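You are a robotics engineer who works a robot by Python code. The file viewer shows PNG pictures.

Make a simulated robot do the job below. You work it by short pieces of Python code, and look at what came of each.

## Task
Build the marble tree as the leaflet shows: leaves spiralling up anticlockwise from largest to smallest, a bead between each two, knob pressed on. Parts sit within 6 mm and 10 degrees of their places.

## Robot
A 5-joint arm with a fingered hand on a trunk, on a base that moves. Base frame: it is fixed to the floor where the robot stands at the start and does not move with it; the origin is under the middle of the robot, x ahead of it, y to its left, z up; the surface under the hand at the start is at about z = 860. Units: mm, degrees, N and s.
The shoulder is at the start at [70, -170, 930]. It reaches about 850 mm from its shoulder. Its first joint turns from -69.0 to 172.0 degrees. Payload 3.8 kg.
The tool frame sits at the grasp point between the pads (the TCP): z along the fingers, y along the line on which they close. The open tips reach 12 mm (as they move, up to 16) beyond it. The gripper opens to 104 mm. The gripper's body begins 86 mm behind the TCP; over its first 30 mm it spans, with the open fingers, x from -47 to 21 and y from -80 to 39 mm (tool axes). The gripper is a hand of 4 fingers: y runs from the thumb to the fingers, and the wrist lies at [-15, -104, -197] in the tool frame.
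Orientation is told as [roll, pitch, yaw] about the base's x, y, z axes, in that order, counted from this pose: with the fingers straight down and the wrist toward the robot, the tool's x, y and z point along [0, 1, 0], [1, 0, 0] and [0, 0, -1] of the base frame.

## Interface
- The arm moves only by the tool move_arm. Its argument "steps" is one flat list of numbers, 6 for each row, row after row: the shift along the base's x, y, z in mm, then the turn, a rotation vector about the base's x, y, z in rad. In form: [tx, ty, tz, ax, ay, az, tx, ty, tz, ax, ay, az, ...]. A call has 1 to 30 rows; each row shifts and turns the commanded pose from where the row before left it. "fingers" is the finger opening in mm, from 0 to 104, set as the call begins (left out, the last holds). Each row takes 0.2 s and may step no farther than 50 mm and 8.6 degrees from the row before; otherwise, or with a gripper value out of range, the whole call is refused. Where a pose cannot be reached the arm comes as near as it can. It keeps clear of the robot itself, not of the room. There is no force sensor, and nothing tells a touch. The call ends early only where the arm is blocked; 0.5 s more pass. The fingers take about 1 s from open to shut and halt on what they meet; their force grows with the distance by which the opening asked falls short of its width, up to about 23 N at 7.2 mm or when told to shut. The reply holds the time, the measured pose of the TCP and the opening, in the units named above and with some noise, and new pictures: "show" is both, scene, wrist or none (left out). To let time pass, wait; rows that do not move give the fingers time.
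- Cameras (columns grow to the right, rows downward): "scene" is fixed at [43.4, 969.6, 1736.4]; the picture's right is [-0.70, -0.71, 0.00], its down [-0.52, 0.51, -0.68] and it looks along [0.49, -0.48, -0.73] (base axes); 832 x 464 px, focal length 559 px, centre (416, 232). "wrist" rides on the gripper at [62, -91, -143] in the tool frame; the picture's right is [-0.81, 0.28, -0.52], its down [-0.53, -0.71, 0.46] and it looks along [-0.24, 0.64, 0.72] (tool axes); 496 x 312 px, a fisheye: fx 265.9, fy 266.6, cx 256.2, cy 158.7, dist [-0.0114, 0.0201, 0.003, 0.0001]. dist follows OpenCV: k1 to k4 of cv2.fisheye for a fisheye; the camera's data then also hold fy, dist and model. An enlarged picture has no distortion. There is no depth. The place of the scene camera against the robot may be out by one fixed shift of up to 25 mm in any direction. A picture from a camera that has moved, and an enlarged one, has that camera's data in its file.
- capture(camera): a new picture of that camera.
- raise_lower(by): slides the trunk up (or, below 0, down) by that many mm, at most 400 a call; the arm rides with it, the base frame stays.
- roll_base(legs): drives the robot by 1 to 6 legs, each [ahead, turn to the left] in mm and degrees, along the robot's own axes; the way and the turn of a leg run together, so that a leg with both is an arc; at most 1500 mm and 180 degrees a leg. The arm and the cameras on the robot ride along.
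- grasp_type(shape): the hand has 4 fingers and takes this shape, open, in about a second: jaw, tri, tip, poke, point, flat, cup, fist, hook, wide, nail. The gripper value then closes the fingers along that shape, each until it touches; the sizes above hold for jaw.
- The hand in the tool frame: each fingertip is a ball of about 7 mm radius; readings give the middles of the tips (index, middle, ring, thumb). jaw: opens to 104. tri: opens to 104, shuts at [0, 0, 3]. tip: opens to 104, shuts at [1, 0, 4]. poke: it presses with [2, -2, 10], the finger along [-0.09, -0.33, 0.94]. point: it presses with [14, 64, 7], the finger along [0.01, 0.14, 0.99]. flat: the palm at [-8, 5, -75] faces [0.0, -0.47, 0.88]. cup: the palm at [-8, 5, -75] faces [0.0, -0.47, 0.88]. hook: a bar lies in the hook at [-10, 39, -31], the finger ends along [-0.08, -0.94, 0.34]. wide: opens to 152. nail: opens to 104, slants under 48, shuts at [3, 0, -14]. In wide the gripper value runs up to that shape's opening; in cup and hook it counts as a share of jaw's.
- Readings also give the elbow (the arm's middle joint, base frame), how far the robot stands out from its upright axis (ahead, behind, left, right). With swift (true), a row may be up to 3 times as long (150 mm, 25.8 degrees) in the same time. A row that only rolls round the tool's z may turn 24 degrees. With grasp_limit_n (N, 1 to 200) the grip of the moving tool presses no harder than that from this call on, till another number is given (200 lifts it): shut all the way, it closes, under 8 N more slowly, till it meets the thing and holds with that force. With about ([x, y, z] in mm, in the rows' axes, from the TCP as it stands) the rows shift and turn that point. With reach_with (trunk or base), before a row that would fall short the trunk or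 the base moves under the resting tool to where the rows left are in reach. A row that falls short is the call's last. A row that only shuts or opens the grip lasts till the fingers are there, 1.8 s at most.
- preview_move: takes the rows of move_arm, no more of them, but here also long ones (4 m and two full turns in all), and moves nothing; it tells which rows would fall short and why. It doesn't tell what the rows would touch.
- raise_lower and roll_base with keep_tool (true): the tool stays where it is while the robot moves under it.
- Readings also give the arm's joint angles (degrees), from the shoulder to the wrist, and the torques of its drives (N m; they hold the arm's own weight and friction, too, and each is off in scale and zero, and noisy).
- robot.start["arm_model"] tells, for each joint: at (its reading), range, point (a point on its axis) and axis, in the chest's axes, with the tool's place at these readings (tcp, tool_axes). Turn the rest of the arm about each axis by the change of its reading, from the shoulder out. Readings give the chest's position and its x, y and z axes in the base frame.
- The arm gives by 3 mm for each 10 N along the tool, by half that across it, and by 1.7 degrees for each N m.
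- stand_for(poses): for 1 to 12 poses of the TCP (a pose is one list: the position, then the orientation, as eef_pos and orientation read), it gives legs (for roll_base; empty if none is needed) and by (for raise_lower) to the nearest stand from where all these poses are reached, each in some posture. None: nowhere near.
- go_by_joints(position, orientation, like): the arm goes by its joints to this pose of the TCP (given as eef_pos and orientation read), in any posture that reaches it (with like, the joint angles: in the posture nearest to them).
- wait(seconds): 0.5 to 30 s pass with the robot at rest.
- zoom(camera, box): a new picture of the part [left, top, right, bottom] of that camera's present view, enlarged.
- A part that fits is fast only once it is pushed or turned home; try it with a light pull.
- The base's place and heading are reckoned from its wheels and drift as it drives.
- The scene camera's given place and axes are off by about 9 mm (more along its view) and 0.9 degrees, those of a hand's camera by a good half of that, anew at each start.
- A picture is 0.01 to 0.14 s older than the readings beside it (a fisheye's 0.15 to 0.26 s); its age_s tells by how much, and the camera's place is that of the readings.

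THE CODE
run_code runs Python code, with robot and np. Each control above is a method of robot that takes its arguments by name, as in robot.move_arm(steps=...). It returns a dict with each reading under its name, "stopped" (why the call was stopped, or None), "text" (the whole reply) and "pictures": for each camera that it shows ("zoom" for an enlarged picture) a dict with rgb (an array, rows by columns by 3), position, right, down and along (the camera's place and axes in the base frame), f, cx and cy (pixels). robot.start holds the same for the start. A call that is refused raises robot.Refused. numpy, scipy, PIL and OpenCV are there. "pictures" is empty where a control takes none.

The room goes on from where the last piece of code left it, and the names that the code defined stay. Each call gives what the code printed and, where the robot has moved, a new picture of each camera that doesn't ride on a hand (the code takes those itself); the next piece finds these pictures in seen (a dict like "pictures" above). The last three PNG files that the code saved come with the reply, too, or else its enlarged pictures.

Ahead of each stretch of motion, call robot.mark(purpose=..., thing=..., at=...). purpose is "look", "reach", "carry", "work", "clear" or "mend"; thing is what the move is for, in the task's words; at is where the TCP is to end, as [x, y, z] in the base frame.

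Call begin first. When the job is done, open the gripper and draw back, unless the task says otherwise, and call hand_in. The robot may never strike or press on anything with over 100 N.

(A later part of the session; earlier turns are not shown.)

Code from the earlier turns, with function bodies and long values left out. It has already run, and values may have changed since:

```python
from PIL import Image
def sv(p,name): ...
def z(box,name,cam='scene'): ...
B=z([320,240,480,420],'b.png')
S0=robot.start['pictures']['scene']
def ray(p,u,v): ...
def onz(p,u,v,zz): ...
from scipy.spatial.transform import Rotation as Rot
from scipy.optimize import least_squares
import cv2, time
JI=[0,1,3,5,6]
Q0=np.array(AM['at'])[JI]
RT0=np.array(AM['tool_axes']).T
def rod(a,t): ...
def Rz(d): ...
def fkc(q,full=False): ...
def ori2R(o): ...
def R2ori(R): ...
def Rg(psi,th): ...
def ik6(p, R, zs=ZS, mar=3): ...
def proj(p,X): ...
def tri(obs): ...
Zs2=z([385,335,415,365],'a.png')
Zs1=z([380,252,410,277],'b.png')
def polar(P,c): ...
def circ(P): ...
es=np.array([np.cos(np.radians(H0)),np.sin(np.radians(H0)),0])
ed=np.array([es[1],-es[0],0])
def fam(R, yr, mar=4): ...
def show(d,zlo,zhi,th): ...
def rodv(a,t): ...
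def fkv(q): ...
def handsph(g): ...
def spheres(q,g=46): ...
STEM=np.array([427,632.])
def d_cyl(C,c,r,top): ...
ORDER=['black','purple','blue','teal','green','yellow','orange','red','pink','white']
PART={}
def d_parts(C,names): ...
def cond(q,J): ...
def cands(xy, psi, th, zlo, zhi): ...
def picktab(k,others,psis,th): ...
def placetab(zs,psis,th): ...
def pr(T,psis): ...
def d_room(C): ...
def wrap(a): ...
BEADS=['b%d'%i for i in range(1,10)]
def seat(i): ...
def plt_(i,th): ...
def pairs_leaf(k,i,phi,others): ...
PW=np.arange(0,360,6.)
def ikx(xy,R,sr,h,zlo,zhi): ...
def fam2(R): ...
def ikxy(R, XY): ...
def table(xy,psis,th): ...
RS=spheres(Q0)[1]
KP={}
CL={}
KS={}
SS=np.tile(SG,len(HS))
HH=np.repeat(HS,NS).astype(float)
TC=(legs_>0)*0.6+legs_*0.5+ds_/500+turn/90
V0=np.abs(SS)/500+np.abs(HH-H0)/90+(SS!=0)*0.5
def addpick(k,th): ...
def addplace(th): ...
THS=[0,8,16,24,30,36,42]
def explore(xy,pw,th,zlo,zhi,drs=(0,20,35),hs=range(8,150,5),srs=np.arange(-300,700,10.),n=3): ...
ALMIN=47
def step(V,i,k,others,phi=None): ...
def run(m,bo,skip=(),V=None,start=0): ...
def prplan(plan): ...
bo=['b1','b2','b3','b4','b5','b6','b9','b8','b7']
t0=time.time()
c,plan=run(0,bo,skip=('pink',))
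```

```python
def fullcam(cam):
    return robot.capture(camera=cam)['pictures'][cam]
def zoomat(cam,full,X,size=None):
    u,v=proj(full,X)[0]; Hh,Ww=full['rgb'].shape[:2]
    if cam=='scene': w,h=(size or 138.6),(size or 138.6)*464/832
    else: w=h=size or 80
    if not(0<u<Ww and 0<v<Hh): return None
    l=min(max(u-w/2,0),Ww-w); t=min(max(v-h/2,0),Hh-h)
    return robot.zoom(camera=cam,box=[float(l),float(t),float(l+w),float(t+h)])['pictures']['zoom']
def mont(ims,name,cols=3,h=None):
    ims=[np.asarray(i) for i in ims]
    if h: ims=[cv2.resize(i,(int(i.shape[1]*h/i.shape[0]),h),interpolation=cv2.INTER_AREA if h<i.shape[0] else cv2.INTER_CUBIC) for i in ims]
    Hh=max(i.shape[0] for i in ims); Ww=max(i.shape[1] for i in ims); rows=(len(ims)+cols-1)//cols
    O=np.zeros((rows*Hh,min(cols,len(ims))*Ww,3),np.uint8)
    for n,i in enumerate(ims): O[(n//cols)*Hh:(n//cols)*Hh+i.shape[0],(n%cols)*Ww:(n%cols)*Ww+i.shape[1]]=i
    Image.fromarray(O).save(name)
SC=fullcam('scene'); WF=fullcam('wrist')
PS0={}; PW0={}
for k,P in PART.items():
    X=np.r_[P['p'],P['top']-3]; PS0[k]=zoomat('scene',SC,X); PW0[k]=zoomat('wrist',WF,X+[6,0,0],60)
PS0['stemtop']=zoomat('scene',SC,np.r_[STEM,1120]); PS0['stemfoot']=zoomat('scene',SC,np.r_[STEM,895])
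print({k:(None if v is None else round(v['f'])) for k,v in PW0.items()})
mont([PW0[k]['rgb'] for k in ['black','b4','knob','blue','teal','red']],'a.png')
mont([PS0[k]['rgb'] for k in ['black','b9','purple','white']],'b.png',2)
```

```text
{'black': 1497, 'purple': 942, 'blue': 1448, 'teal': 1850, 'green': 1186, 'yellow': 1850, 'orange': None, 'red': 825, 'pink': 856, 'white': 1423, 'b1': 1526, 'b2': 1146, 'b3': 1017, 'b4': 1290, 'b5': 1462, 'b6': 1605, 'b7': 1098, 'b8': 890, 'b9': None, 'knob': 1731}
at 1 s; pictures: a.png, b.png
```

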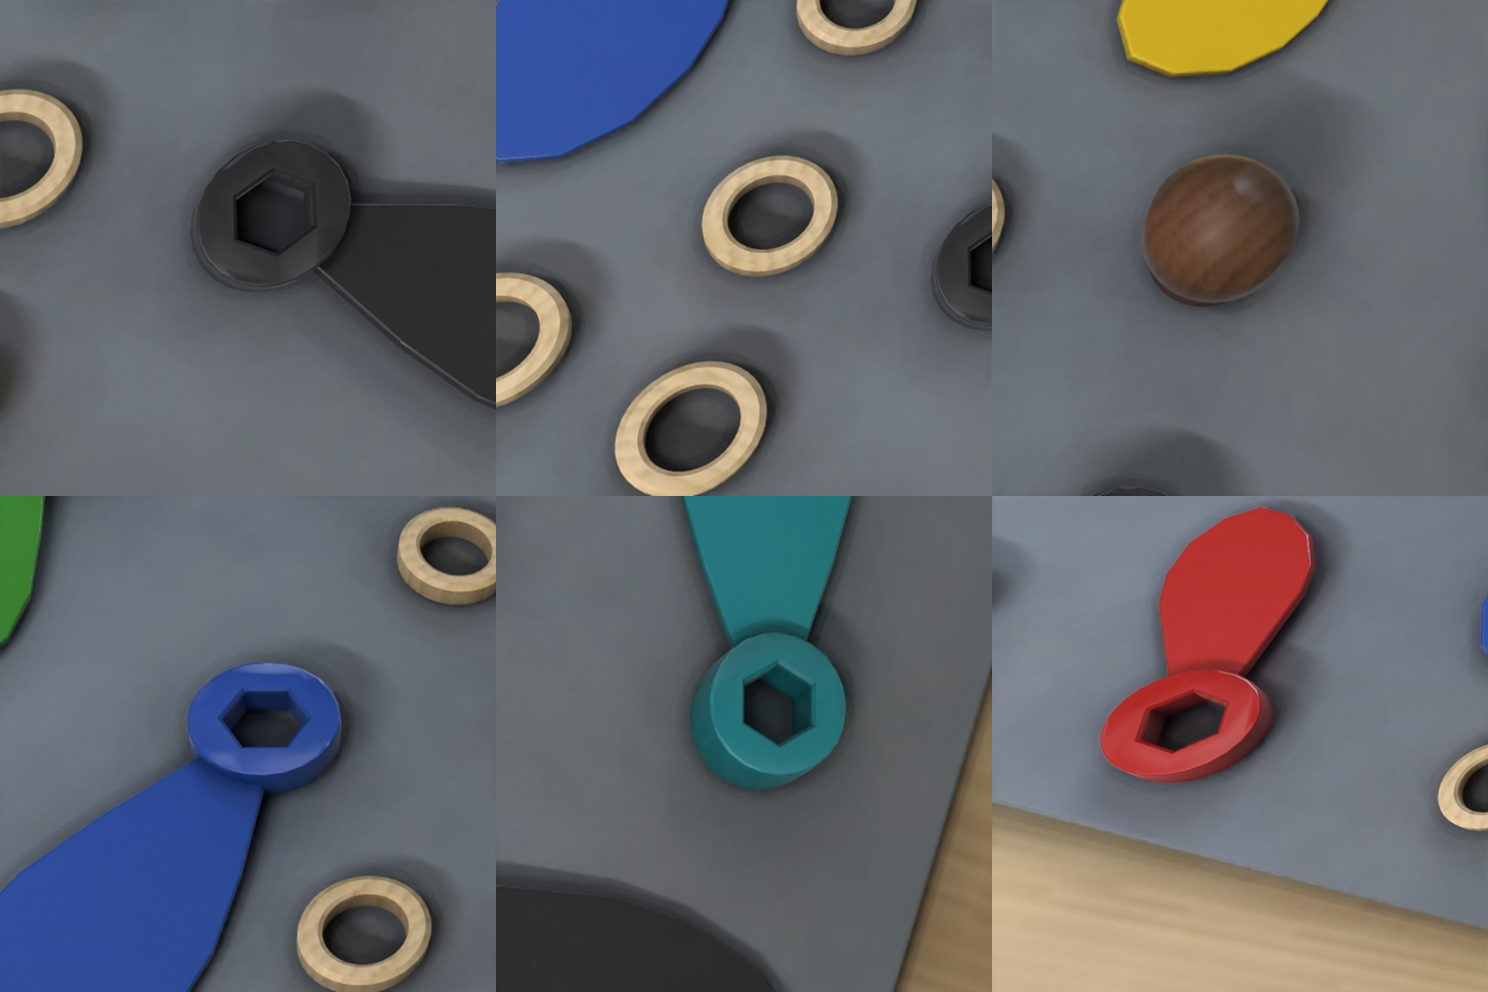

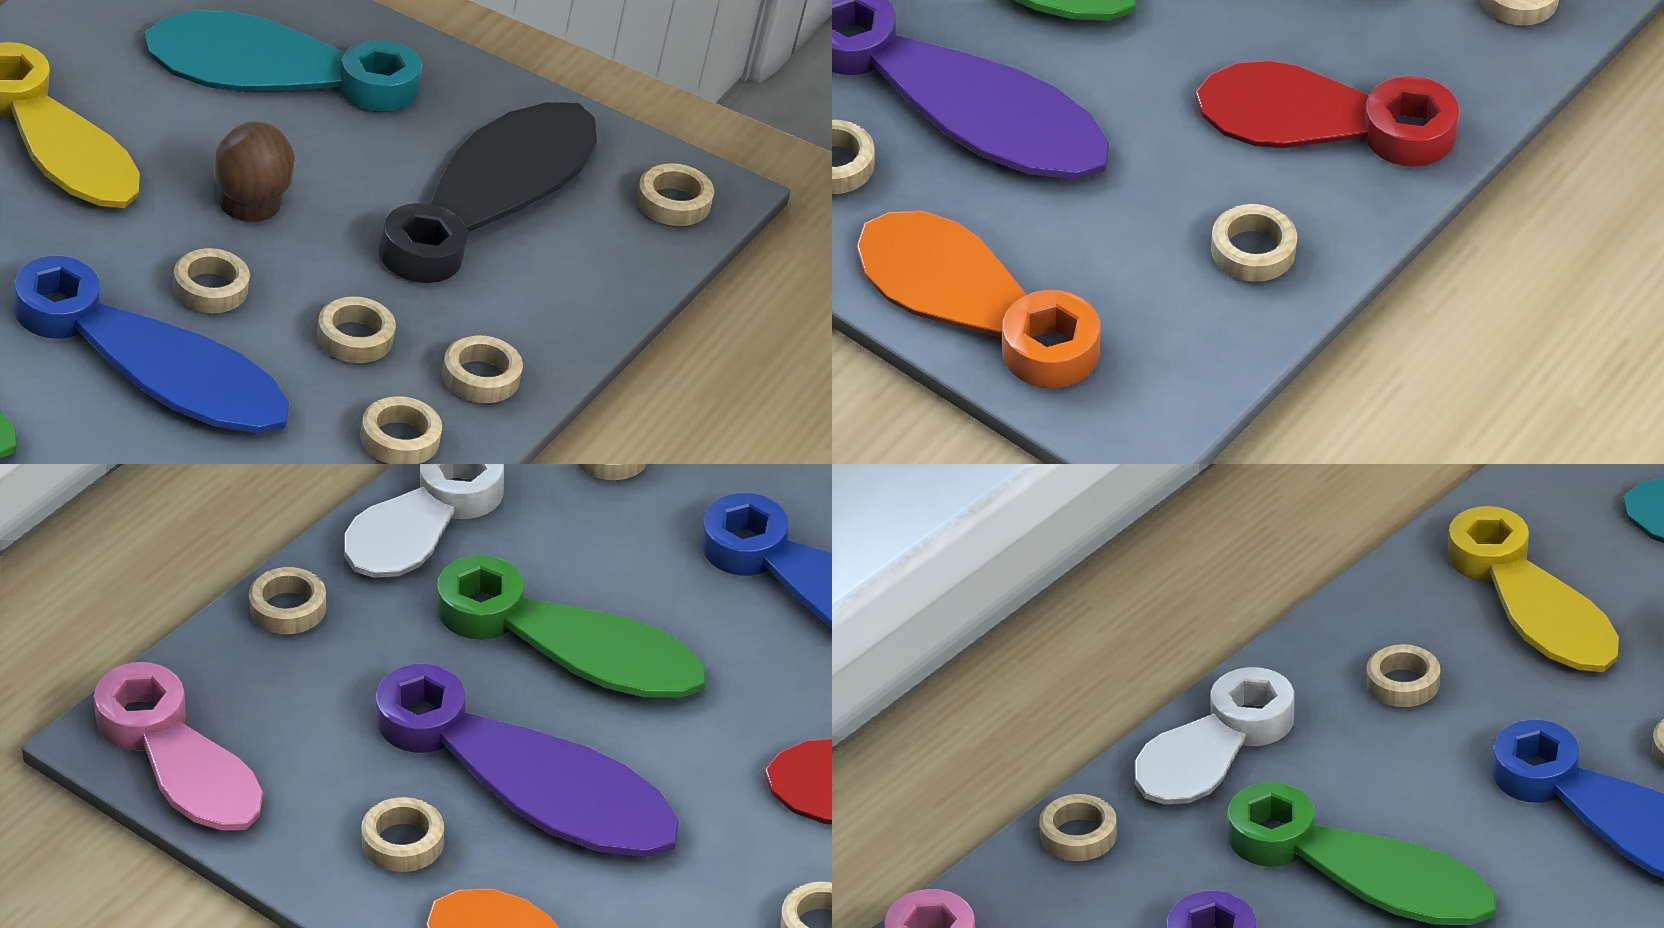

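```python
from scipy.ndimage import map_coordinates, gaussian_filter
def prep(p,sig=1.0):
    if '_g' not in p:
        lab=cv2.cvtColor(np.asarray(p['rgb']).astype(np.float32)/255,cv2.COLOR_RGB2Lab)
        lab=gaussian_filter(lab,(sig,sig,0)); gy,gx=np.gradient(lab,axis=(0,1)); p['_g']=(gx,gy)
    return p['_g']
def gmag(p,uv,n):
    gx,gy=prep(p); sh=uv.shape[:-1]; mx=(uv[...,0]-0.5).astype(np.float32).reshape(sh[0],-1); my=(uv[...,1]-0.5).astype(np.float32).reshape(sh[0],-1)
    a=cv2.remap(gx,mx,my,cv2.INTER_LINEAR).reshape(*sh,3); b=cv2.remap(gy,mx,my,cv2.INTER_LINEAR).reshape(*sh,3)
    return np.linalg.norm(a*n[...,0:1]+b*n[...,1:2],axis=-1)
def pn(p,X,T):
    uv=proj(p,X); t=proj(p,X+T*0.1)-uv; t/=np.linalg.norm(t,axis=1)[:,None]+1e-12
    return uv,np.c_[-t[:,1],t[:,0]]
def occl(p,X,sph):
    if sph is None: return np.zeros(len(X),bool)
    D=X-p['position']; Ln=np.linalg.norm(D,axis=1); D=D/Ln[:,None]; C=sph[:,:3]-p['position']; t=D@C.T
    d2=(C**2).sum(1)[None]-t**2
    return ((d2<sph[:,3][None]**2)&(t>0)&(t<Ln[:,None])).any(1)
def match(p,X,T,w,W,sph=None):
    uv,n=pn(p,X,T); Hh,Ww=p['rgb'].shape[:2]
    s=np.arange(-W,W+.01,0.5); G=gmag(p,uv[:,None]+s[None,:,None]*n[:,None],np.repeat(n[:,None],len(s),1))
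    Gs=G*np.exp(-0.5*(s/(0.7*W))**2); k=np.clip(Gs.argmax(1),1,len(s)-2); ar=np.arange(len(k))
    for _ in range(3): k=np.clip(k+(G[ar,k+1]>G[ar,k])*1-((G[ar,k-1]>G[ar,k])&(G[ar,k-1]>G[ar,k+1]))*1,1,len(s)-2)
    a,b,c=G[ar,k-1],G[ar,k],G[ar,k+1]; den=a-2*b+c; dd=np.where(den<-1e-6,0.5*(a-c)/np.minimum(den,-1e-6),0).clip(-1,1)
    ok=(b>0.8)&(b>=a)&(b>=c)&(uv[:,0]>3)&(uv[:,0]<Ww-3)&(uv[:,1]>3)&(uv[:,1]<Hh-3)&(w>0)&~occl(p,X,sph)
    return uv+(s[k]+0.5*dd)[:,None]*n,n,ok*w*np.sqrt(np.minimum(b,4)/4)
def efit(views,model,x0,Wmm=(1.5,0.9,0.6),prior=None):
    # views: list of (picture, hand spheres); model(x,p)->X,T,w ; distances in mm
    x=np.array(x0,float)
    for Wm in Wmm:
        Ms=[]
        for p,sph in views:
            X,T,w=model(x,p); sc=p['f']/((X.mean(0)-p['position'])@p['along']); Ms.append((p,sc)+match(p,X,T,w,max(Wm*sc,2.0),sph))
        def res(x):
            r=[((proj(p,model(x,p)[0])-e)*n).sum(1)*w/sc for p,sc,e,n,w in Ms]
            return np.concatenate(r+([prior(x)] if prior else []))
        rs=least_squares(res,x,loss='soft_l1' if Wm>1 else 'cauchy',f_scale=0.15,x_scale=1.0,diff_step=None); x=rs.x
    w=np.concatenate([m[4] for m in Ms]); r=rs.fun[:len(w)][w>0]/w[w>0]
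    return x,dict(n=int((w>0).sum()),inl=round(float((np.abs(r)<0.3).mean()),2) if len(r) else 0,med=round(float(np.median(np.abs(r))),3) if len(r) else 9)
def coarse(p,X,T,w,Rpx,sph=None,st=1.5):
    uv,n=pn(p,X,T); m=(w>0)&~occl(p,X,sph); uv,n,w=uv[m],n[m],w[m]
    g=np.arange(-Rpx,Rpx+.1,st); D=np.stack(np.meshgrid(g,g),-1).reshape(-1,2); sc=[]
    for i in range(0,len(D),4000):
        d=D[i:i+4000]; sc.append((np.minimum(gmag(p,uv[None]+d[:,None],np.repeat(n[None],len(d),0)),3.5)*w).sum(1))
    return D[np.concatenate(sc).argmax()]
AN=np.arange(72)*2*np.pi/72; UC=np.c_[np.cos(AN),np.sin(AN),0*AN]; UT=np.c_[-np.sin(AN),np.cos(AN),0*AN]
HXV=np.array([[np.cos(a),np.sin(a),0] for a in np.arange(7)*np.pi/3]); 
HXP=np.array([HXV[i]*(1-t)+HXV[i+1]*t for i in range(6) for t in np.linspace(.15,.85,8)]); HXT=np.repeat(np.diff(HXV,axis=0),8,0); HXN=np.c_[HXT[:,1],-HXT[:,0],HXT[:,2]]
DIM=dict(bead=[14.5,9.0,9.6],hub=[16.1,13.5,10.2])
def ring(kind,c,R,p,dim=None):
    # c: middle of the top face
    Ro,Hh,Ri=dim if dim is not None else DIM[kind]; cam=R.T@(p['position']-c)
    side=((cam[None]-UC*Ro)*UC).sum(1)/np.linalg.norm(cam)
    wt=np.where(side<-0.03,1,0.0); wb=np.where(side>0.06,1,0.0)
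    if kind=='hub': wb=wb*(np.abs(wrap(np.degrees(AN)))>45); wt=wt*np.where(np.abs(wrap(np.degrees(AN)))>40,1,0.5)
    if kind=='bead': Xi,Ti,Ni=UC*Ri,UT,UC
    else: Xi,Ti,Ni=HXP*Ri,HXT,HXN
    wi=np.where(((cam[None]-Xi)*Ni).sum(1)>0,0.7,0.35 if kind=='hub' else 0.0)
    X=np.vstack([UC*Ro,UC*Ro-[0,0,Hh],Xi]); T=np.vstack([UT,UT,Ti])
    return X@R.T+c,T@R.T,np.r_[wt,wb,wi]
def draw(p,items,crop=None):
    im=np.ascontiguousarray(np.asarray(p['rgb']).copy()); 
    S=2; im=cv2.resize(im,None,fx=S,fy=S,interpolation=cv2.INTER_CUBIC)
    for X,T,w in items:
        for (u,v),ww in zip(proj(p,X),w):
            if ww>0 and abs(u)<5e3 and abs(v)<5e3: cv2.circle(im,(int(round((u*S-.5)*4)),int(round((v*S-.5)*4))),4,(0,255,0),-1,cv2.LINE_AA,2)
    if crop:
        u,v=(proj(p,items[0][0]).mean(0)*S).astype(int); c=crop*S; im=np.pad(im,((2*c,2*c),(2*c,2*c),(0,0))); u=np.clip(u,-c,im.shape[1]-3*c); v=np.clip(v,-c,im.shape[0]-3*c); im=im[v+c:v+3*c,u+c:u+3*c]
    return im
def kind(k): return 'bead' if k in BEADS else 'hub'
def findring(p,k,c0,beta,Rmm=12,sph=None,free=False):
    c0=np.array(c0,float); kd=kind(k); X,T,w=ring(kd,c0,Rz(beta),p); sc=p['f']/((c0-p['position'])@p['along'])
    d=coarse(p,X,T,w,Rmm*sc,sph,st=max(1.0,0.35*sc)); c=onz(p,*(proj(p,c0)[0]+d),c0[2]); dr=(c-p['position']); dr/=np.linalg.norm(dr)
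    # x: shift x,y, yaw, shift along the ray (scale), and sizes
    mod=lambda x,p: ring(kd,c+[x[0],x[1],0]+dr*x[3],Rz(beta+x[2]),p,np.array(DIM[kd])+([0,x[4],x[5]] if free else 0))
    x,info=efit([(p,sph)],mod,np.zeros(6),prior=lambda x:np.array([x[2]*0.01,x[3]*0.002,x[4]*.05,x[5]*.05]))
    cc=c+[x[0],x[1],0]+dr*x[3]
    return dict(c=cc,beta=beta+x[2],dist=np.linalg.norm(cc-p['position']),x=x,info=info,m=mod(x,p))
FS={};FW={}; ims=[]
for k,P in PART.items():
    if k=='knob': continue
    FS[k]=findring(PS0[k],k,np.r_[P['p']-[3,-1],P['top']],P.get('beta',0),6,free=True); s='%-7s S %s b%6.1f dH,dR %s %s'%(k,FS[k]['c'].round(1),FS[k]['beta'],FS[k]['x'][4:].round(2),FS[k]['info'])
    if PW0[k] is not None:
        FW[k]=findring(PW0[k],k,np.r_[P['p']+[8,5],P['top']],P.get('beta',0),12,free=True); s+=' W %s b%6.1f %s %s'%(FW[k]['c'].round(1),FW[k]['beta'],FW[k]['x'][4:].round(2),FW[k]['info'])
    print(s)
mont([draw(PS0[k],[FS[k]['m']],60) for k in FS],'a.png',7); mont([draw(PW0[k],[FW[k]['m']],110) for k in FW],'b.png',6,260)
```

```text
black   S [578.1  75.  879.7] b -86.5 dH,dR [ 0.15 -0.1 ] {'n': 113, 'inl': 0.9, 'med': 0.077} W [590.1  75.1 884.7] b -85.1 [ 1.58 -0.21] {'n': 96, 'inl': 0.83, 'med': 0.114}
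purple  S [672.5 362.8 886.7] b-163.1 dH,dR [-0.04 -0.06] {'n': 88, 'inl': 0.83, 'med': 0.094} W [686.  352.  891.4] b-169.1 [-1.47 -1.23] {'n': 101, 'inl': 0.86, 'med': 0.109}
blue    S [644.3 218.8 898.7] b-174.4 dH,dR [-0.67 -1.18] {'n': 99, 'inl': 0.72, 'med': 0.137} W [666.3 198.4 894.5] b-174.1 [-1.41 -1.11] {'n': 96, 'inl': 0.98, 'med': 0.097}
teal    S [652.2   8.5 884.1] b  26.4 dH,dR [-1.47 -1.79] {'n': 90, 'inl': 0.87, 'med': 0.083} W [665.5   4.4 894.1] b  25.7 [-1.28 -1.13] {'n': 111, 'inl': 0.99, 'med': 0.05}
green   S [687.1 317.7 902.1] b-163.7 dH,dR [-1.43 -1.04] {'n': 104, 'inl': 0.96, 'med': 0.139} W [712.2 293.4 894. ] b-164.4 [-1.73 -1.09] {'n': 98, 'inl': 0.94, 'med': 0.116}
yellow  S [756.7 121.6 886.8] b 163.6 dH,dR [-0.44 -0.22] {'n': 83, 'inl': 0.99, 'med': 0.058} W [769.3 112.  896. ] b 163.6 [-1.88 -1.  ] {'n': 97, 'inl': 0.97, 'med': 0.121}
orange  S [514.2 425.5 897. ] b   5.4 dH,dR [-1.64 -1.25] {'n': 115, 'inl': 0.99, 'med': 0.058}
red     S [494.1 262.9 896.8] b  32.9 dH,dR [-1.47 -1.29] {'n': 97, 'inl': 0.95, 'med': 0.082} W [514.3 245.2 891.7] b  32.8 [-1.11 -1.17] {'n': 112, 'inl': 0.99, 'med': 0.074}
pink    S [743.6 436.2 888.9] b 170.3 dH,dR [-0.36 -0.22] {'n': 83, 'inl': 1.0, 'med': 0.049} W [755.9 418.8 895.8] b 172.3 [-1.9  -1.37] {'n': 102, 'inl': 0.83, 'med': 0.117}
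white   S [741.9 273.  898.7] b  97.1 dH,dR [-1.52 -1.12] {'n': 92, 'inl': 0.9, 'med': 0.062} W [764.5 250.2 895.1] b  96.9 [-1.82 -1.08] {'n': 111, 'inl': 0.92, 'med': 0.088}
b1      S [531.  -31.4 867.1] b  -0.0 dH,dR [-0.45 -0.13] {'n': 105, 'inl': 0.91, 'med': 0.104} W [538.1 -20.4 884.8] b  -0.0 [-1.55 -0.31] {'n': 92, 'inl': 0.99, 'med': 0.021}
b2      S [518.6 115.6 874.8] b   0.0 dH,dR [-0.84 -0.42] {'n': 105, 'inl': 0.93, 'med': 0.073} W [529.6 116.2 884.1] b  -0.0 [ 0.   -0.33] {'n': 68, 'inl': 1.0, 'med': 0.026}
b3      S [519.  164.8 875.1] b  -0.0 dH,dR [-0.89 -0.43] {'n': 105, 'inl': 0.97, 'med': 0.081} W [530.2 164.5 883.6] b   0.0 [-8.68 -0.36] {'n': 92, 'inl': 0.97, 'med': 0.022}
b4      S [568.7 128.  870.7] b  -0.0 dH,dR [-0.74 -0.31] {'n': 106, 'inl': 0.89, 'med': 0.101} W [577.  131.8 884.7] b  -0.0 [-9.   -0.37] {'n': 93, 'inl': 1.0, 'med': 0.025}
b5      S [625.4 147.4 872.4] b  -0.0 dH,dR [-0.86 -0.45] {'n': 103, 'inl': 0.93, 'med': 0.09} W [635.  149.2 883. ] b   0.0 [-1.49 -0.37] {'n': 99, 'inl': 1.0, 'med': 0.029}
b6      S [737.  192.2 867.4] b  -0.0 dH,dR [-0.66 -0.3 ] {'n': 106, 'inl': 0.87, 'med': 0.087} W [742.5 197.  882.7] b   0.0 [-1.41 -0.44] {'n': 103, 'inl': 1.0, 'med': 0.049}
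b7      S [759.9 348.8 871. ] b  -0.0 dH,dR [-0.91 -0.43] {'n': 105, 'inl': 0.94, 'med': 0.06} W [768.7 349.2 880.8] b   0.0 [-1.25 -0.51] {'n': 104, 'inl': 0.96, 'med': 0.058}
b8      S [635.7 407.9 878.2] b   0.0 dH,dR [-1.22 -0.61] {'n': 106, 'inl': 0.95, 'med': 0.075} W [648.3 402.4 882.1] b   0.1 [-1.45 -0.57] {'n': 104, 'inl': 0.99, 'med': 0.046}
b9      S [503.2 334.5 879.9] b  -0.0 dH,dR [-1.25 -0.59] {'n': 104, 'inl': 0.97, 'med': 0.058}
at 1 s; pictures: a.png, b.png
```

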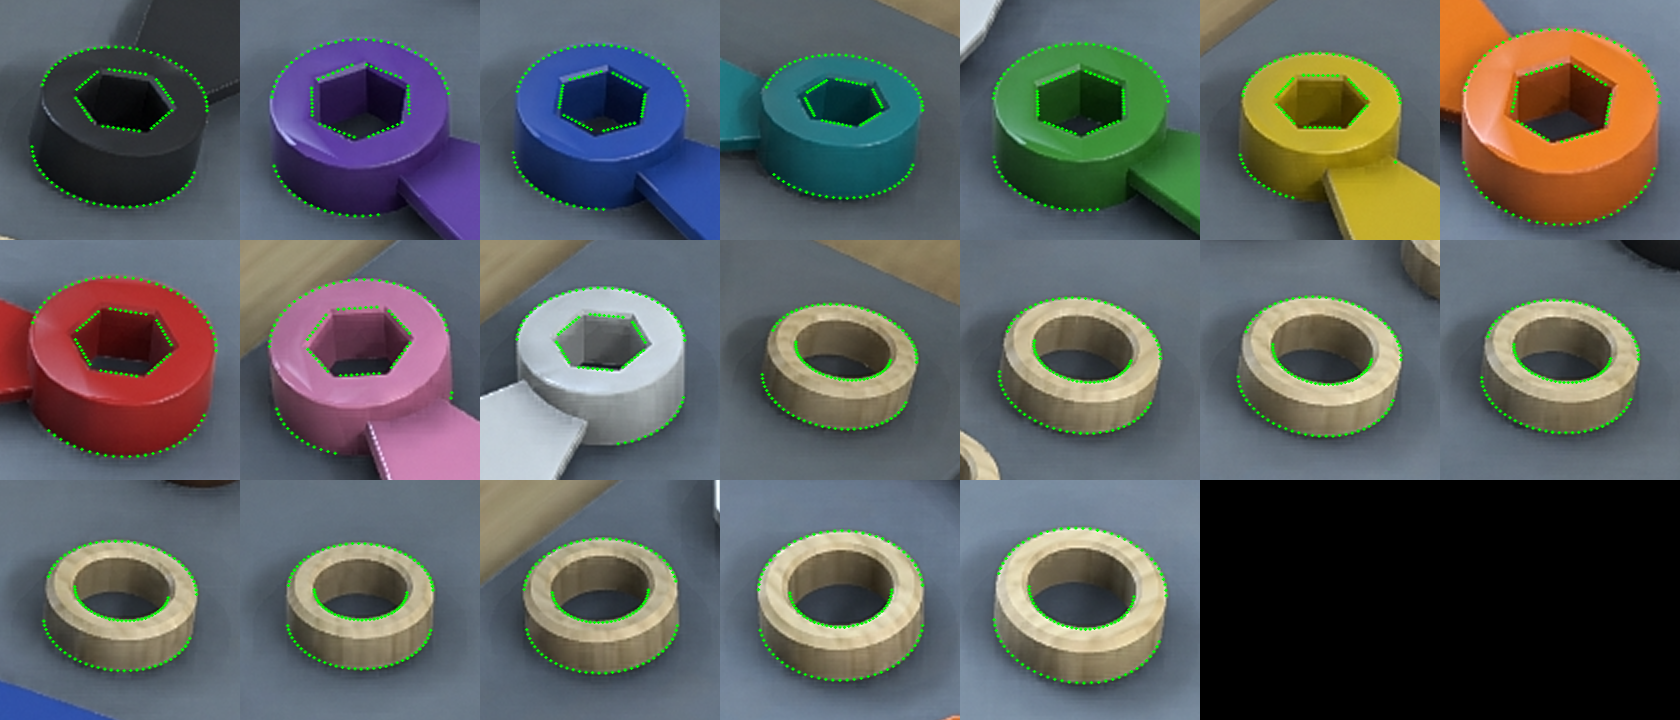

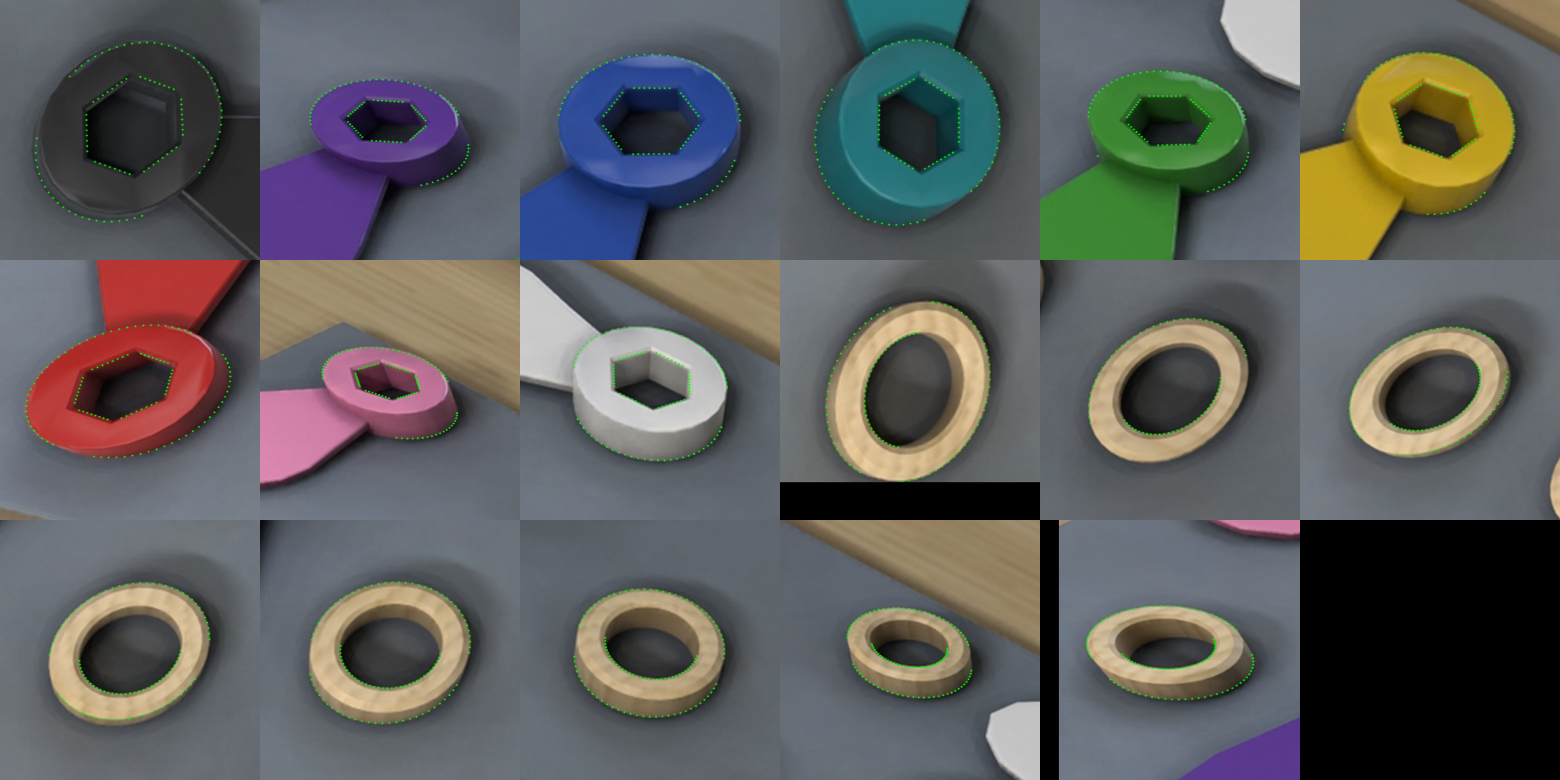

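```python
t0=time.time(); rng=np.random.default_rng(0)
best,plan=run(1,bo)
while time.time()-t0<100:
    b2=list(bo); i,j=rng.choice(9,2,replace=False)
    if rng.random()<.5: b2[i],b2[j]=b2[j],b2[i]
    else: b2.insert(j,b2.pop(i))
    c,pl=run(1,b2)
    if c<best: best,plan,bo=c,pl,b2
print(best,bo); prplan(plan)
ST={}
def upd(r):
    ST['p']=np.array(r['eef_pos']); ST['R']=ori2R(r['orientation']); ST['q']=np.array(r['joint angles'])[JI]
    ST['c']=np.array(r['chest position']); ST['Rc']=np.array(r['chest axes']).T; ST['g']=r['grip_width']; ST['tips']=np.array(r['fingertips']); ST['t']=r['time_s']; ST['tau']=np.array(r['joint torques'])[JI]
    ST['h']=np.degrees(np.arctan2(ST['Rc'][1,0],ST['Rc'][0,0])); ST['r']=r
    return r
upd(robot.start)
def fkw(q,c=None,Rc=None):
    p,R=fkc(q); c=ST['c'] if c is None else c; Rc=ST['Rc'] if Rc is None else Rc
    return Rc@p+c,Rc@R
def pst(tag=''):
    p,R=fkw(ST['q']); up=ST['R'].T@[0,0,1]
    print(tag,'t',ST['t'],'tcp',ST['p'],'psi %.1f th %.1f lev %.1f'%(np.degrees(np.arctan2(ST['R'][1,1],ST['R'][0,1])),np.degrees(np.arctan2(up[0],-up[2])),np.degrees(np.arcsin(up[1]))),'q',ST['q'],'chest',ST['c'],'h %.2f'%ST['h'],'g',ST['g'],'| fk err',(ST['p']-p).round(1),np.degrees(Rot.from_matrix(ST['R']@R.T).as_rotvec()).round(1),'stopped',ST['r']['stopped'])
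pst()
```

```text
65.0808037064105 ['b4', 'b1', 'b5', 'b3', 'b2', 'b9', 'b7', 'b6', 'b8']
black  th42 al64 | pick s   0 h 68 psi 207 z 1392 [35, 29, 21, -109, -154]     c1.3 | place s 120 h 83 psi  24 z 1426 [-50, 130, 114, -42, -162]   c1.3
b4     th36 al90 | pick s 120 h 83 psi  54 z 1388 [-46, 53, 34, 65, 97]        c0.7 | place s 120 h 83 psi  54 z 1383 [-37, 119, 102, -4, 164]     c1.0
purple th30 al55 | pick s 120 h 83 psi  66 z 1189 [-46, 88, 41, 62, 119]       c1.2 | place s-200 h113 psi  24 z 1229 [77, 47, 41, -76, 57]        c1.5
b1     th36 al90 | pick s-200 h113 psi  84 z 1401 [-48, 44, 21, 79, 88]        c0.7 | place s  20 h 98 psi  66 z 1403 [-39, 109, 80, 14, 155]      c1.1
blue   th30 al55 | pick s  20 h 98 psi  63 z 1305 [-43, 62, 17, 72, 107]       c1.1 | place s  20 h 98 psi  84 z 1345 [-39, 116, 69, 37, 147]      c1.6
b5     th30 al90 | pick s  20 h 98 psi  54 z 1392 [-38, 51, 15, 65, 101]       c0.8 | place s  20 h 98 psi  54 z 1454 [-48, 114, 87, -6, 165]      c0.8
teal   th36 al55 | pick s 200 h 53 psi 262 z 1401 [-11, 46, 69, -78, 164]      c0.6 | place s 260 h 98 psi 144 z 1451 [-61, 108, 54, 89, 87]       c0.8
b3     th36 al90 | pick s 260 h 68 psi  42 z 1400 [-47, 54, 45, 56, 96]        c0.6 | place s 260 h 68 psi  42 z 1390 [-35, 121, 121, -20, 164]    c0.9
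green  th36 al85 | pick s 260 h 68 psi 282 z 1359 [-5, 48, 70, -80, 155]       c0.7 | place s 260 h 68 psi  54 z 1374 [-32, 119, 114, -3, 155]     c1.1
b2     th36 al90 | pick s 260 h 68 psi  42 z 1385 [-48, 54, 36, 66, 96]        c0.6 | place s 260 h 68 psi  42 z 1390 [-35, 121, 121, -20, 164]    c0.9
yellow th42 al82 | pick s 260 h 68 psi 266 z 1393 [2, 50, 29, -54, 164]        c0.7 | place s 260 h 98 psi 126 z 1454 [-54, 99, 56, 84, 102]       c0.8
b9     th36 al90 | pick s 260 h 98 psi  72 z 1386 [-49, 48, 26, 77, 90]        c0.6 | place s 260 h 98 psi 138 z 1462 [-59, 104, 56, 85, 91]       c0.8
orange th42 al55 | pick s 260 h 98 psi  60 z 1395 [-39, 49, 23, 71, 103]       c0.7 | place s 260 h 98 psi 144 z 1407 [-59, 109, 50, 98, 93]       c1.0
b7     th42 al90 | pick s 260 h 68 psi 318 z 1332 [-13, 56, 69, -44, 145]      c0.6 | place s 260 h 68 psi  42 z 1376 [-32, 114, 120, -17, 162]    c1.0
red    th24 al88 | pick s 260 h 68 psi 302 z 1384 [-42, 49, 111, -85, 162]     c0.7 | place s 260 h 68 psi  60 z 1398 [-38, 128, 114, -6, 151]     c0.9
b6     th42 al90 | pick s 260 h 68 psi 282 z 1384 [-16, 51, 61, -63, 167]      c0.5 | place s 260 h 68 psi  42 z 1376 [-32, 114, 120, -17, 162]    c1.0
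pink   th42 al52 | pick s 260 h 68 psi 300 z 1212 [8, 53, 81, -83, 138]        c1.3 | place s-120 h128 psi 336 z 1186 [45, 74, 71, -109, 113]      c1.3
b8     th36 al90 | pick s 260 h 83 psi  30 z 1390 [-34, 57, 42, 34, 117]       c0.8 | place s 260 h 83 psi  96 z 1462 [-44, 103, 83, 44, 118]      c0.9
white  th16 al85 | pick s 260 h 83 psi 356 z 1347 [-55, 68, 44, 7, 148]        c1.0 | place s 260 h 83 psi 174 z 1423 [-60, 134, 65, 81, 59]       c1.3
knob   th 0 al90 | pick s 260 h 68 psi  48 z 1402 [-48, 63, 40, 36, 78]        c0.8 | place s 260 h 68 psi  84 z 1421 [-42, 140, 113, -8, 128]     c0.8
 t 0.0 tcp [ 596.8   25.9 1154.8] psi 0.0 th 0.0 lev 0.0 q [ 127.   -17.    16.8 -106.8   17. ] chest [-5.0e-01 -2.0e-01  9.3e+02] h 0.00 g 103.5 | fk err [-0.1 -0.5 -1. ] [-0.  0.  0.] stopped None
at 1 s; pictures: none, as the robot has not moved
```

```python
np.set_printoptions(suppress=True,linewidth=200)
VIEWS=[dict(pics=PW0,p=np.array([596.75,25.95,1154.8]),R=RT0.copy(),stand=0,q=Q0.copy())]
def shoot(names,size=60,stand=0,offs=(6,0,0)):
    full=fullcam('wrist'); pics={}
    for k in names:
        X=np.r_[PART[k]['p'],PART[k]['top']-3]+offs; p=zoomat('wrist',full,X,size)
        if p is not None: pics[k]=p
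    return full,pics
robot.mark(purpose="reach",thing="black leaf",at=[583,74,874])
r=upd(robot.raise_lower(by=260)); pst(); print(r['text'])
full,pics=shoot(PART); VIEWS.append(dict(pics=pics,p=ST['p'],R=ST['R'],stand=0,q=ST['q'])); print(full['position'],full['along'])
r=upd(robot.raise_lower(by=265)); pst()
full,pics=shoot(PART); VIEWS.append(dict(pics=pics,p=ST['p'],R=ST['R'],stand=0,q=ST['q'])); print(full['position'],full['along'])
mont([full['rgb']],'w.png',h=624)
```

```text
t 4.3 tcp [ 597.5   26.7 1415.5] psi 0.0 th 0.0 lev 0.0 q [ 127.   -17.    16.7 -106.7   17. ] chest [   0.3   -0.5 1189.4] h 0.00 g 104.1 | fk err [-0.6  0.6  0.6] [-0.  0.  0.] stopped None
time_s: 4.3
eef_pos: [597.5, 26.7, 1415.5]
orientation: [0.0, 0.0, 0.0]
grip_width: 104.1
shape: tip
fingertips: [[0.1, 58.3, 2.1], [-9.6, -4.2, -46.7], [-25.3, -6.5, -54.6], [0.5, -60.2, 2.0]]
joint angles: [127.0, -17.0, 0.0, 16.7, 0.0, -106.7, 17.0]
joint torques: [15.57, 1.5, -0.74, 3.5, -0.07, 0.7, 0.17]
elbow: [313.0, -72.8, 1409.6]
trunk travel left (down, up): [-643.0, 297.0]
robot x, y, heading: [0.5, -2.0, 0.3]
stands out: [665.0, 272.0, 309.0, 309.0]
chest position: [0.3, -0.5, 1189.4]
chest axes: [[1.0, 0.0, 0.0001], [0.0, 1.0, 0.0001], [-0.0001, -0.0001, 1.0]]
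[ 507.    88.4 1559.9] [ 0.6446 -0.2431 -0.7248]
 t 7.9 tcp [ 598.5   27.2 1679.3] psi 0.0 th 0.0 lev 0.1 q [ 127.2  -17.    16.4 -106.5   17. ] chest [  -0.3   -1.1 1453.2] h 0.00 g 104.1 | fk err [1.  1.7 0. ] [0. 0. 0.] stopped None
[ 507.2   87.4 1823. ] [ 0.6454 -0.2453 -0.7233]
at 8 s; pictures: scene, w.png
```

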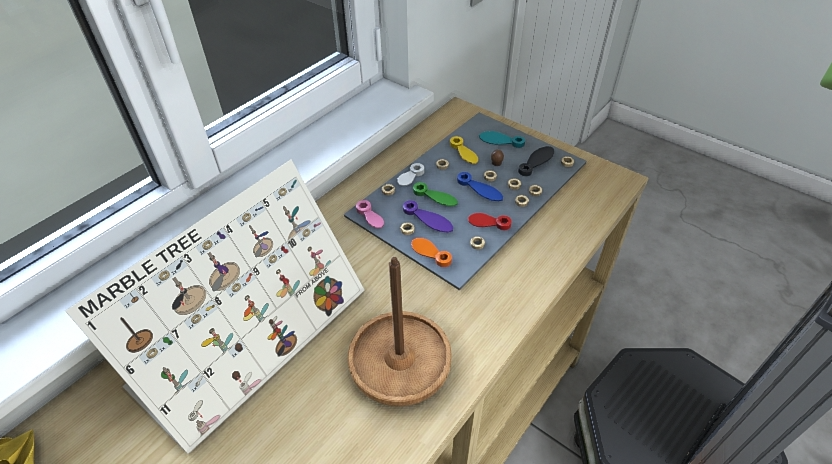

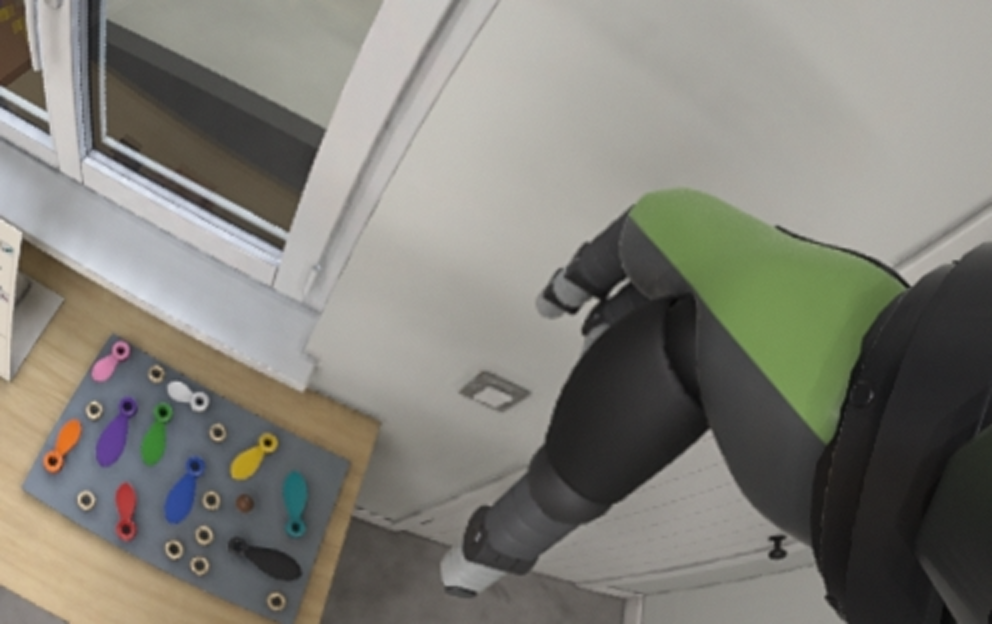

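```python
r=upd(robot.roll_base(legs=[[0,68]])); pst(); print(r['text'])
full,pics=shoot(PART,stand=1); print(list(pics)); WF2=full
mont([full['rgb']],'w.png',h=624)
```

```text
t 11.1 tcp [ 180.3  569.8 1680.6] psi 69.8 th -0.1 lev -0.0 q [ 127.   -17.    16.6 -106.6   17. ] chest [   0.2   -0.4 1454.9] h 69.78 g 104.1 | fk err [-1.5 -0.4  0.8] [-0.  -0.1  0. ] stopped None
time_s: 11.1
eef_pos: [180.3, 569.8, 1680.6]
orientation: [-0.1, 0.0, 69.8]
grip_width: 104.1
shape: tip
fingertips: [[0.1, 58.3, 2.1], [-9.6, -4.2, -46.7], [-25.3, -6.5, -54.6], [0.5, -60.2, 2.0]]
joint angles: [127.0, -17.0, 0.0, 16.6, 0.0, -106.6, 17.0]
joint torques: [15.61, 2.29, -0.95, 3.77, -0.03, 0.6, 0.14]
elbow: [172.1, 268.2, 1677.3]
trunk travel left (down, up): [-908.0, 32.0]
robot x, y, heading: [3.3, -1.5, 70.0]
stands out: [666.0, 272.0, 309.0, 309.0]
chest position: [0.2, -0.4, 1454.9]
chest axes: [[0.3456, 0.9384, -0.0002], [-0.9384, 0.3456, -0.0004], [-0.0003, 0.0003, 1.0]]
[]
at 11 s; pictures: scene, w.png
```

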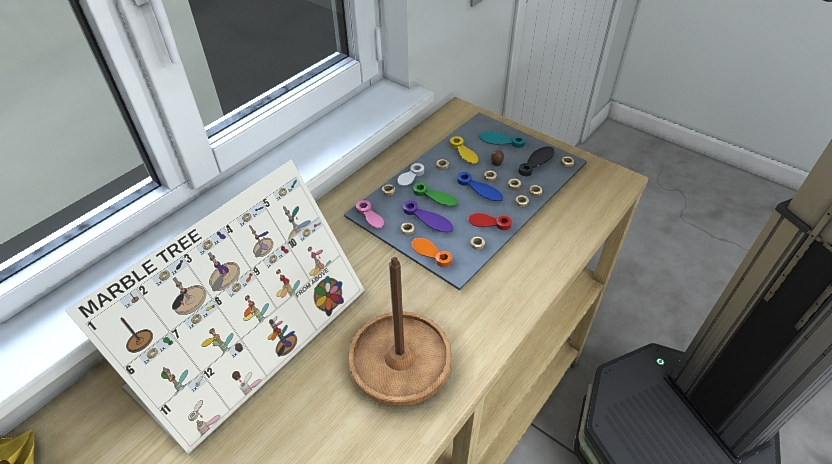

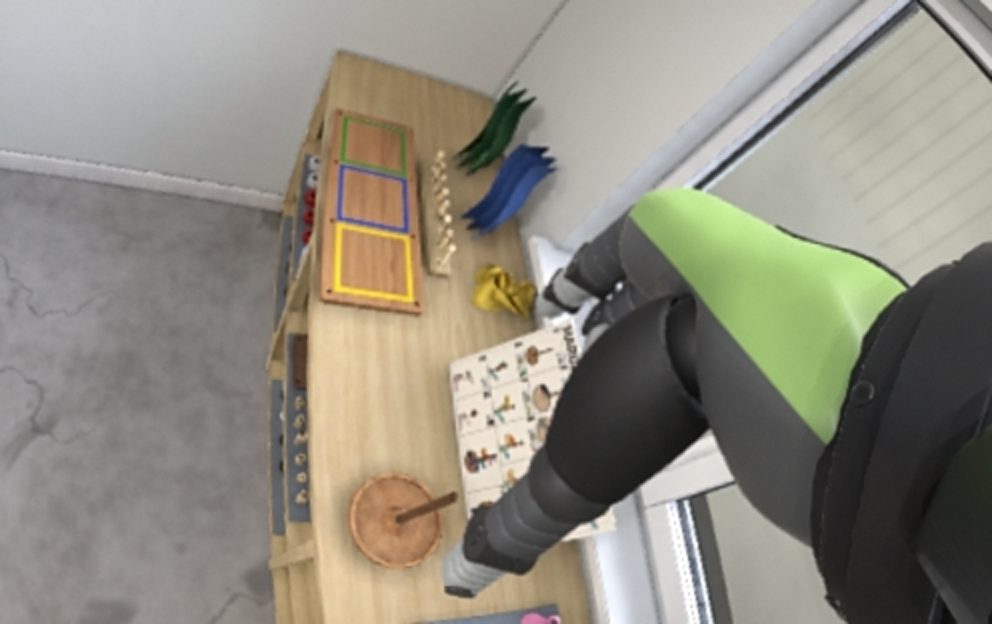

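```python
WST=zoomat('wrist',WF2,np.r_[STEM,1000],83); VST=dict(p=ST['p'],R=ST['R'])
DIM=dict(bead=[14.8,10.0,1.0,9.4,1.0],hub=[16.5,14.0,0.7,9.3,0.9])
def ring(kd,c,R,p,dim=None,stem=False):
    # c: middle of the underside. dims: outer radius, height, chamfer, hole radius, hole chamfer
    Ro,Hh,co,Ri,ci=dim if dim is not None else DIM[kd]; cam=R.T@(p['position']-c)
    V=cam-[0,0,Hh/2]-UC*Ro; V/=np.linalg.norm(V,axis=1)[:,None]; vr=(V*UC).sum(1); vz=V[:,2]
    lo=(vr+vz>0)[:,None]; Xt=np.where(lo,UC*Ro+[0,0,Hh-co],UC*(Ro-co)+[0,0,Hh])
    Xb=np.where((vr-vz>0)[:,None],UC*(Ro-co),UC*Ro+[0,0,co])
    wt=np.where(vr<-0.01,1,0.0); wb=np.where(vr>0.01,1,0.0)
    if kd=='hub': m=np.abs(wrap(np.degrees(AN)))>48; wb=wb*m; wt=wt*np.where(m,1,0.4)
    if kd=='bead': Xi,Ti,Ni=UC*Ri,UT,UC
    else: Xi,Ti,Ni=HXP*Ri,HXT,HXN
    V=cam-[0,0,Hh]-Xi; V/=np.linalg.norm(V,axis=1)[:,None]; vi=-(V*Ni).sum(1)
    Xn=np.where((vi+V[:,2]>0)[:,None],Xi+[0,0,Hh-ci],Xi+Ni*ci+[0,0,Hh]); wn=np.where(vi<-0.02,0.8,0)
    Xf=Xi+[0,0,ci]; E=Xf+V*((Hh-ci)/V[:,2])[:,None]; wf=np.where((vi>0.02)&(np.hypot(E[:,0],E[:,1])<Ri*(0.85 if kd=='hub' else 0.95)),0.6,0)
    X=np.vstack([Xt,Xb,Xn,Xf]); T=np.vstack([UT,UT,Ti,Ti])
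    return X@R.T+c,T@R.T,np.r_[wt,wb,wn,wf]
CAMT=np.array([62,-91,-143.])
def CR(p): return np.c_[p['right'],p['down'],p['along']]
def withpose(p,pos,Rm):
    prep(p); q=dict(p); q['position']=pos; q['right'],q['down'],q['along']=Rm.T; return q
def rv(v): return Rot.from_rotvec(np.radians(v)).as_matrix()
def orth(A):
    u,s,vt=np.linalg.svd(A); return u@vt
RCT=orth(sum(V['R'].T@CR(next(iter(V['pics'].values()))) for V in VIEWS)); PCT=np.mean([V['R'].T@(next(iter(V['pics'].values()))['position']-V['p']) for V in VIEWS],0); print(PCT,RCT.T.round(4))
RS0=orth(CR(S0)); 
def tiltR(beta,t): return Rz(beta)@rod([0,1,0],np.radians(t))
def findring(p,k,c0,beta,Rmm=12,sph=None,tilt=0):
    c0=np.array(c0,float); kd=kind(k); X,T,w=ring(kd,c0,tiltR(beta,tilt),p); sc=p['f']/((c0-p['position'])@p['along'])
    d=coarse(p,X,T,w,Rmm*sc,sph,st=max(1.0,0.35*sc)); c=onz(p,*(proj(p,c0)[0]+d),c0[2]); dr=(c-p['position']); dr/=np.linalg.norm(dr)
    mod=lambda x,p: ring(kd,c+[x[0],x[1],0]+dr*x[3],tiltR(beta+x[2],tilt),p)
    x,info=efit([(p,sph)],mod,np.zeros(4),prior=lambda x:np.array([x[2]*0.01,x[3]*0.002]))
    cc=c+[x[0],x[1],0]+dr*x[3]
    return dict(c=cc,beta=beta+x[2],x=x,info=info,m=mod(x,p))
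RINGS=[k for k in PART if k!='knob']
for k in ORDER: PART[k]['beta']=FS[k]['beta']
OBS=[]
for k in RINGS:
    P=PART[k]
    for vi,pic in [(-1,PS0[k])]+[(vi,V['pics'].get(k)) for vi,V in enumerate(VIEWS)]:
        if pic is None: continue
        f=findring(pic,k,np.r_[P['p']+([-3,1] if vi<0 else [8,2]),865],P.get('beta',0),7 if vi<0 else 16)
        d=CR(pic).T@(f['c']+[0,0,7]-pic['position'])
        OBS.append(dict(k=k,v=vi,pic=pic,d=d/np.linalg.norm(d),dist=np.linalg.norm(d),info=f['info'],beta=f['beta'],m=f['m']))
print([(o['k'],o['v'],o['info']['inl']) for o in OBS if o['info']['inl']<0.8])
def campose(x,vi):
    if vi<0: return S0['position']+x[0:3],rv(x[3:6])@RS0
    V=VIEWS[vi]; e=x[12+6*vi:18+6*vi]; R=rv(e[3:])@V['R']
    return V['p']+e[:3]+R@(PCT+x[6:9]),R@rv(x[9:12])@RCT
nv=len(VIEWS); o0=12+6*nv
def bres(x):
    r=[x[0:3]/15,x[3:6]/0.7,x[6:9]/3.5,x[9:12]/0.4,x[12:o0]/np.tile([.6,.6,.6,.08,.08,.08],nv)]
    cp={vi:campose(x,vi) for vi in range(-1,nv)}
    for o in OBS:
        if o['info']['inl']<0.7: continue
        i=RINGS.index(o['k']); X=np.r_[x[o0+3+2*i:o0+5+2*i],x[o0]+7]; pos,R=cp[o['v']]; d=R.T@(X-pos); D=np.linalg.norm(d)
        r.append(np.cross(d,o['d'])/0.25); r.append([(o['dist']*(1+x[o0+1+(o['k'] in BEADS)])/D-1)/0.01])
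    return np.concatenate(r)
x0=np.r_[np.zeros(o0),865,0,0,np.concatenate([PART[k]['p'] for k in RINGS])]
rs=least_squares(bres,x0,loss='soft_l1'); xb=rs.x; sd=np.sqrt(np.diag(np.linalg.inv(rs.jac.T@rs.jac)))
print('scene',xb[:6].round(2),sd[:6].round(2)); print('hand',xb[6:12].round(2),sd[6:12].round(2)); print(xb[12:o0].round(2)); print('zmat,scale',xb[o0:o0+3].round(3),sd[o0:o0+3].round(3),'rms',np.sqrt((rs.fun**2).mean()))
mont([WST['rgb']],'a.png',h=800)
```

```text
[  61.25        -90.73301909 -144.11970987] [[-0.8103  0.2745 -0.5177]
 [-0.5326 -0.7135  0.4553]
 [-0.2443  0.6446  0.7244]]
[('black', -1, 0.74), ('black', 1, 0.68), ('black', 2, 0.63), ('purple', 0, 0.78), ('purple', 1, 0.77), ('purple', 2, 0.75), ('blue', -1, 0.78), ('teal', -1, 0.68), ('yellow', 1, 0.78), ('yellow', 2, 0.73), ('red', 2, 0.64), ('pink', -1, 0.77), ('pink', 2, 0.76), ('b1', -1, 0.77), ('b1', 2, 0.63), ('b3', 1, 0.74), ('b3', 2, 0.7), ('b4', 1, 0.72), ('b4', 2, 0.64), ('b5', 2, 0.68), ('b9', 2, 0.73)]
scene [-14.14  23.29   7.87  -0.03  -0.81   0.07] [6.65 5.28 3.97 0.07 0.07 0.35]
hand [-0.68  0.58  0.37  0.16  0.18  0.06] [3.58 3.54 3.46 0.11 0.09 0.34]
[-0.12 -0.08  0.34  0.04 -0.01  0.    0.22  0.25 -0.72 -0.02  0.02 -0.02 -0.08 -0.18  0.16 -0.01 -0.    0.01]
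zmat,scale [859.762   0.024   0.017] [3.856 0.003 0.004] rms 1.0087093131236085
at 11 s; pictures: a.png
```

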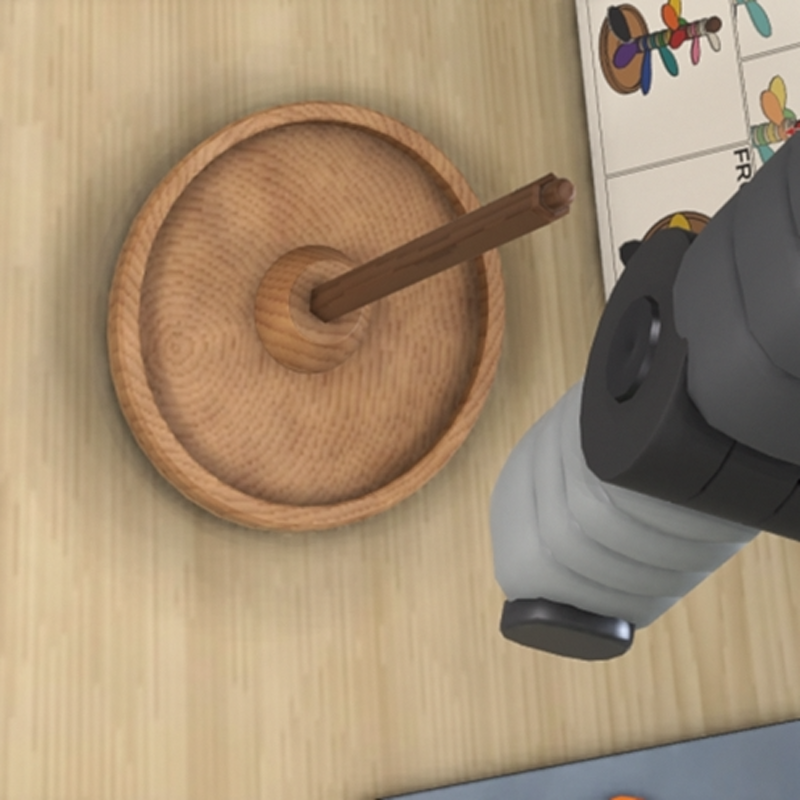

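```python
for V in VIEWS+[dict(VST,pics={'s':WST})]:
    p=next(iter(V['pics'].values())); print((V['R'].T@(p['position']-V['p'])).round(2),np.degrees(Rot.from_matrix(V['R'].T@orth(CR(p))@RCT.T).as_rotvec()).round(2))
DIM=dict(bead=[15.0,10.0,1.0,9.55,1.0],hub=[17.0,14.0,0.8,9.5,0.9])
CAL=dict(sp=xb[0:3].copy(),sr=xb[3:6].copy(),hp=PCT+xb[6:9],hR=rv(xb[9:12])@RCT); ZM=xb[o0]
for i,k in enumerate(RINGS): PART[k]['p']=xb[o0+3+2*i:o0+5+2*i].copy()
print({k:PART[k]['p'].round(0).tolist() for k in RINGS})
def scn(p): return withpose(p,S0['position']+CAL['sp'],rv(CAL['sr'])@RS0)
def wst(p,tp,tR): return withpose(p,tp+tR@CAL['hp'],tR@CAL['hR'])
a=scn(Zs1); b=scn(Zs2); w=wst(WST,VST['p'],VST['R'])
print('top',tri([(a,403,135),(w,563*496/800,190*496/800)]))
print('foot',tri([(b,408,258),(w,328*496/800,301*496/800)]))
rs=least_squares(lambda x:np.r_[proj(a,[x[0],x[1],x[2]])[0]-[403,135],proj(b,[x[0],x[1],x[3]])[0]-[408,258],x[3]-890],[427,632,1140,890]); print(rs.x,rs.fun)
Bc=scn(B)
for zz in (870,875,880,885):
    c=circ([onz(Bc,*v,zz) for v in [(296,300),(340,214),(420,194),(500,230),(535,300),(500,378),(420,403),(340,383)]]); print('rim inner',zz,c.round(1))
```

```text
[  61.85  -90.65 -144.1 ] [-0.02 -0.08 -0.06]
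[  61.7  -90.5 -144.4] [-0.   0.1  0. ]
[  60.2   -91.05 -143.86] [ 0.02 -0.03  0.06]
[  60.63  -89.96 -143.31] [ 0.03  0.07 -0.03]
{'black': [591.0, 76.0], 'purple': [694.0, 365.0], 'blue': [674.0, 205.0], 'teal': [672.0, 1.0], 'green': [723.0, 305.0], 'yellow': [783.0, 113.0], 'orange': [536.0, 423.0], 'red': [514.0, 254.0], 'pink': [771.0, 439.0], 'white': [778.0, 259.0], 'b1': [538.0, -24.0], 'b2': [530.0, 118.0], 'b3': [530.0, 168.0], 'b4': [579.0, 134.0], 'b5': [639.0, 152.0], 'b6': [750.0, 201.0], 'b7': [776.0, 357.0], 'b8': [653.0, 414.0], 'b9': [516.0, 339.0]}
top (array([ 408.76517302,  663.27369284, 1163.39679905]), [4.0, 4.0])
foot (array([410.1759153 , 662.51620793, 922.95263121]), [3.6, 3.6])
[ 429.41788827  649.37888094 1139.2511124   889.99999999] [-0.5962208   0.03439774  0.75551016 -0.04358762 -0.00000001]
rim inner 870 [435.7 644.8  83.5]
rim inner 875 [433.4 646.8  83. ]
rim inner 880 [431.1 648.8  82.5]
rim inner 885 [428.8 650.8  82.1]
at 11 s; pictures: none, as the robot has not moved
```

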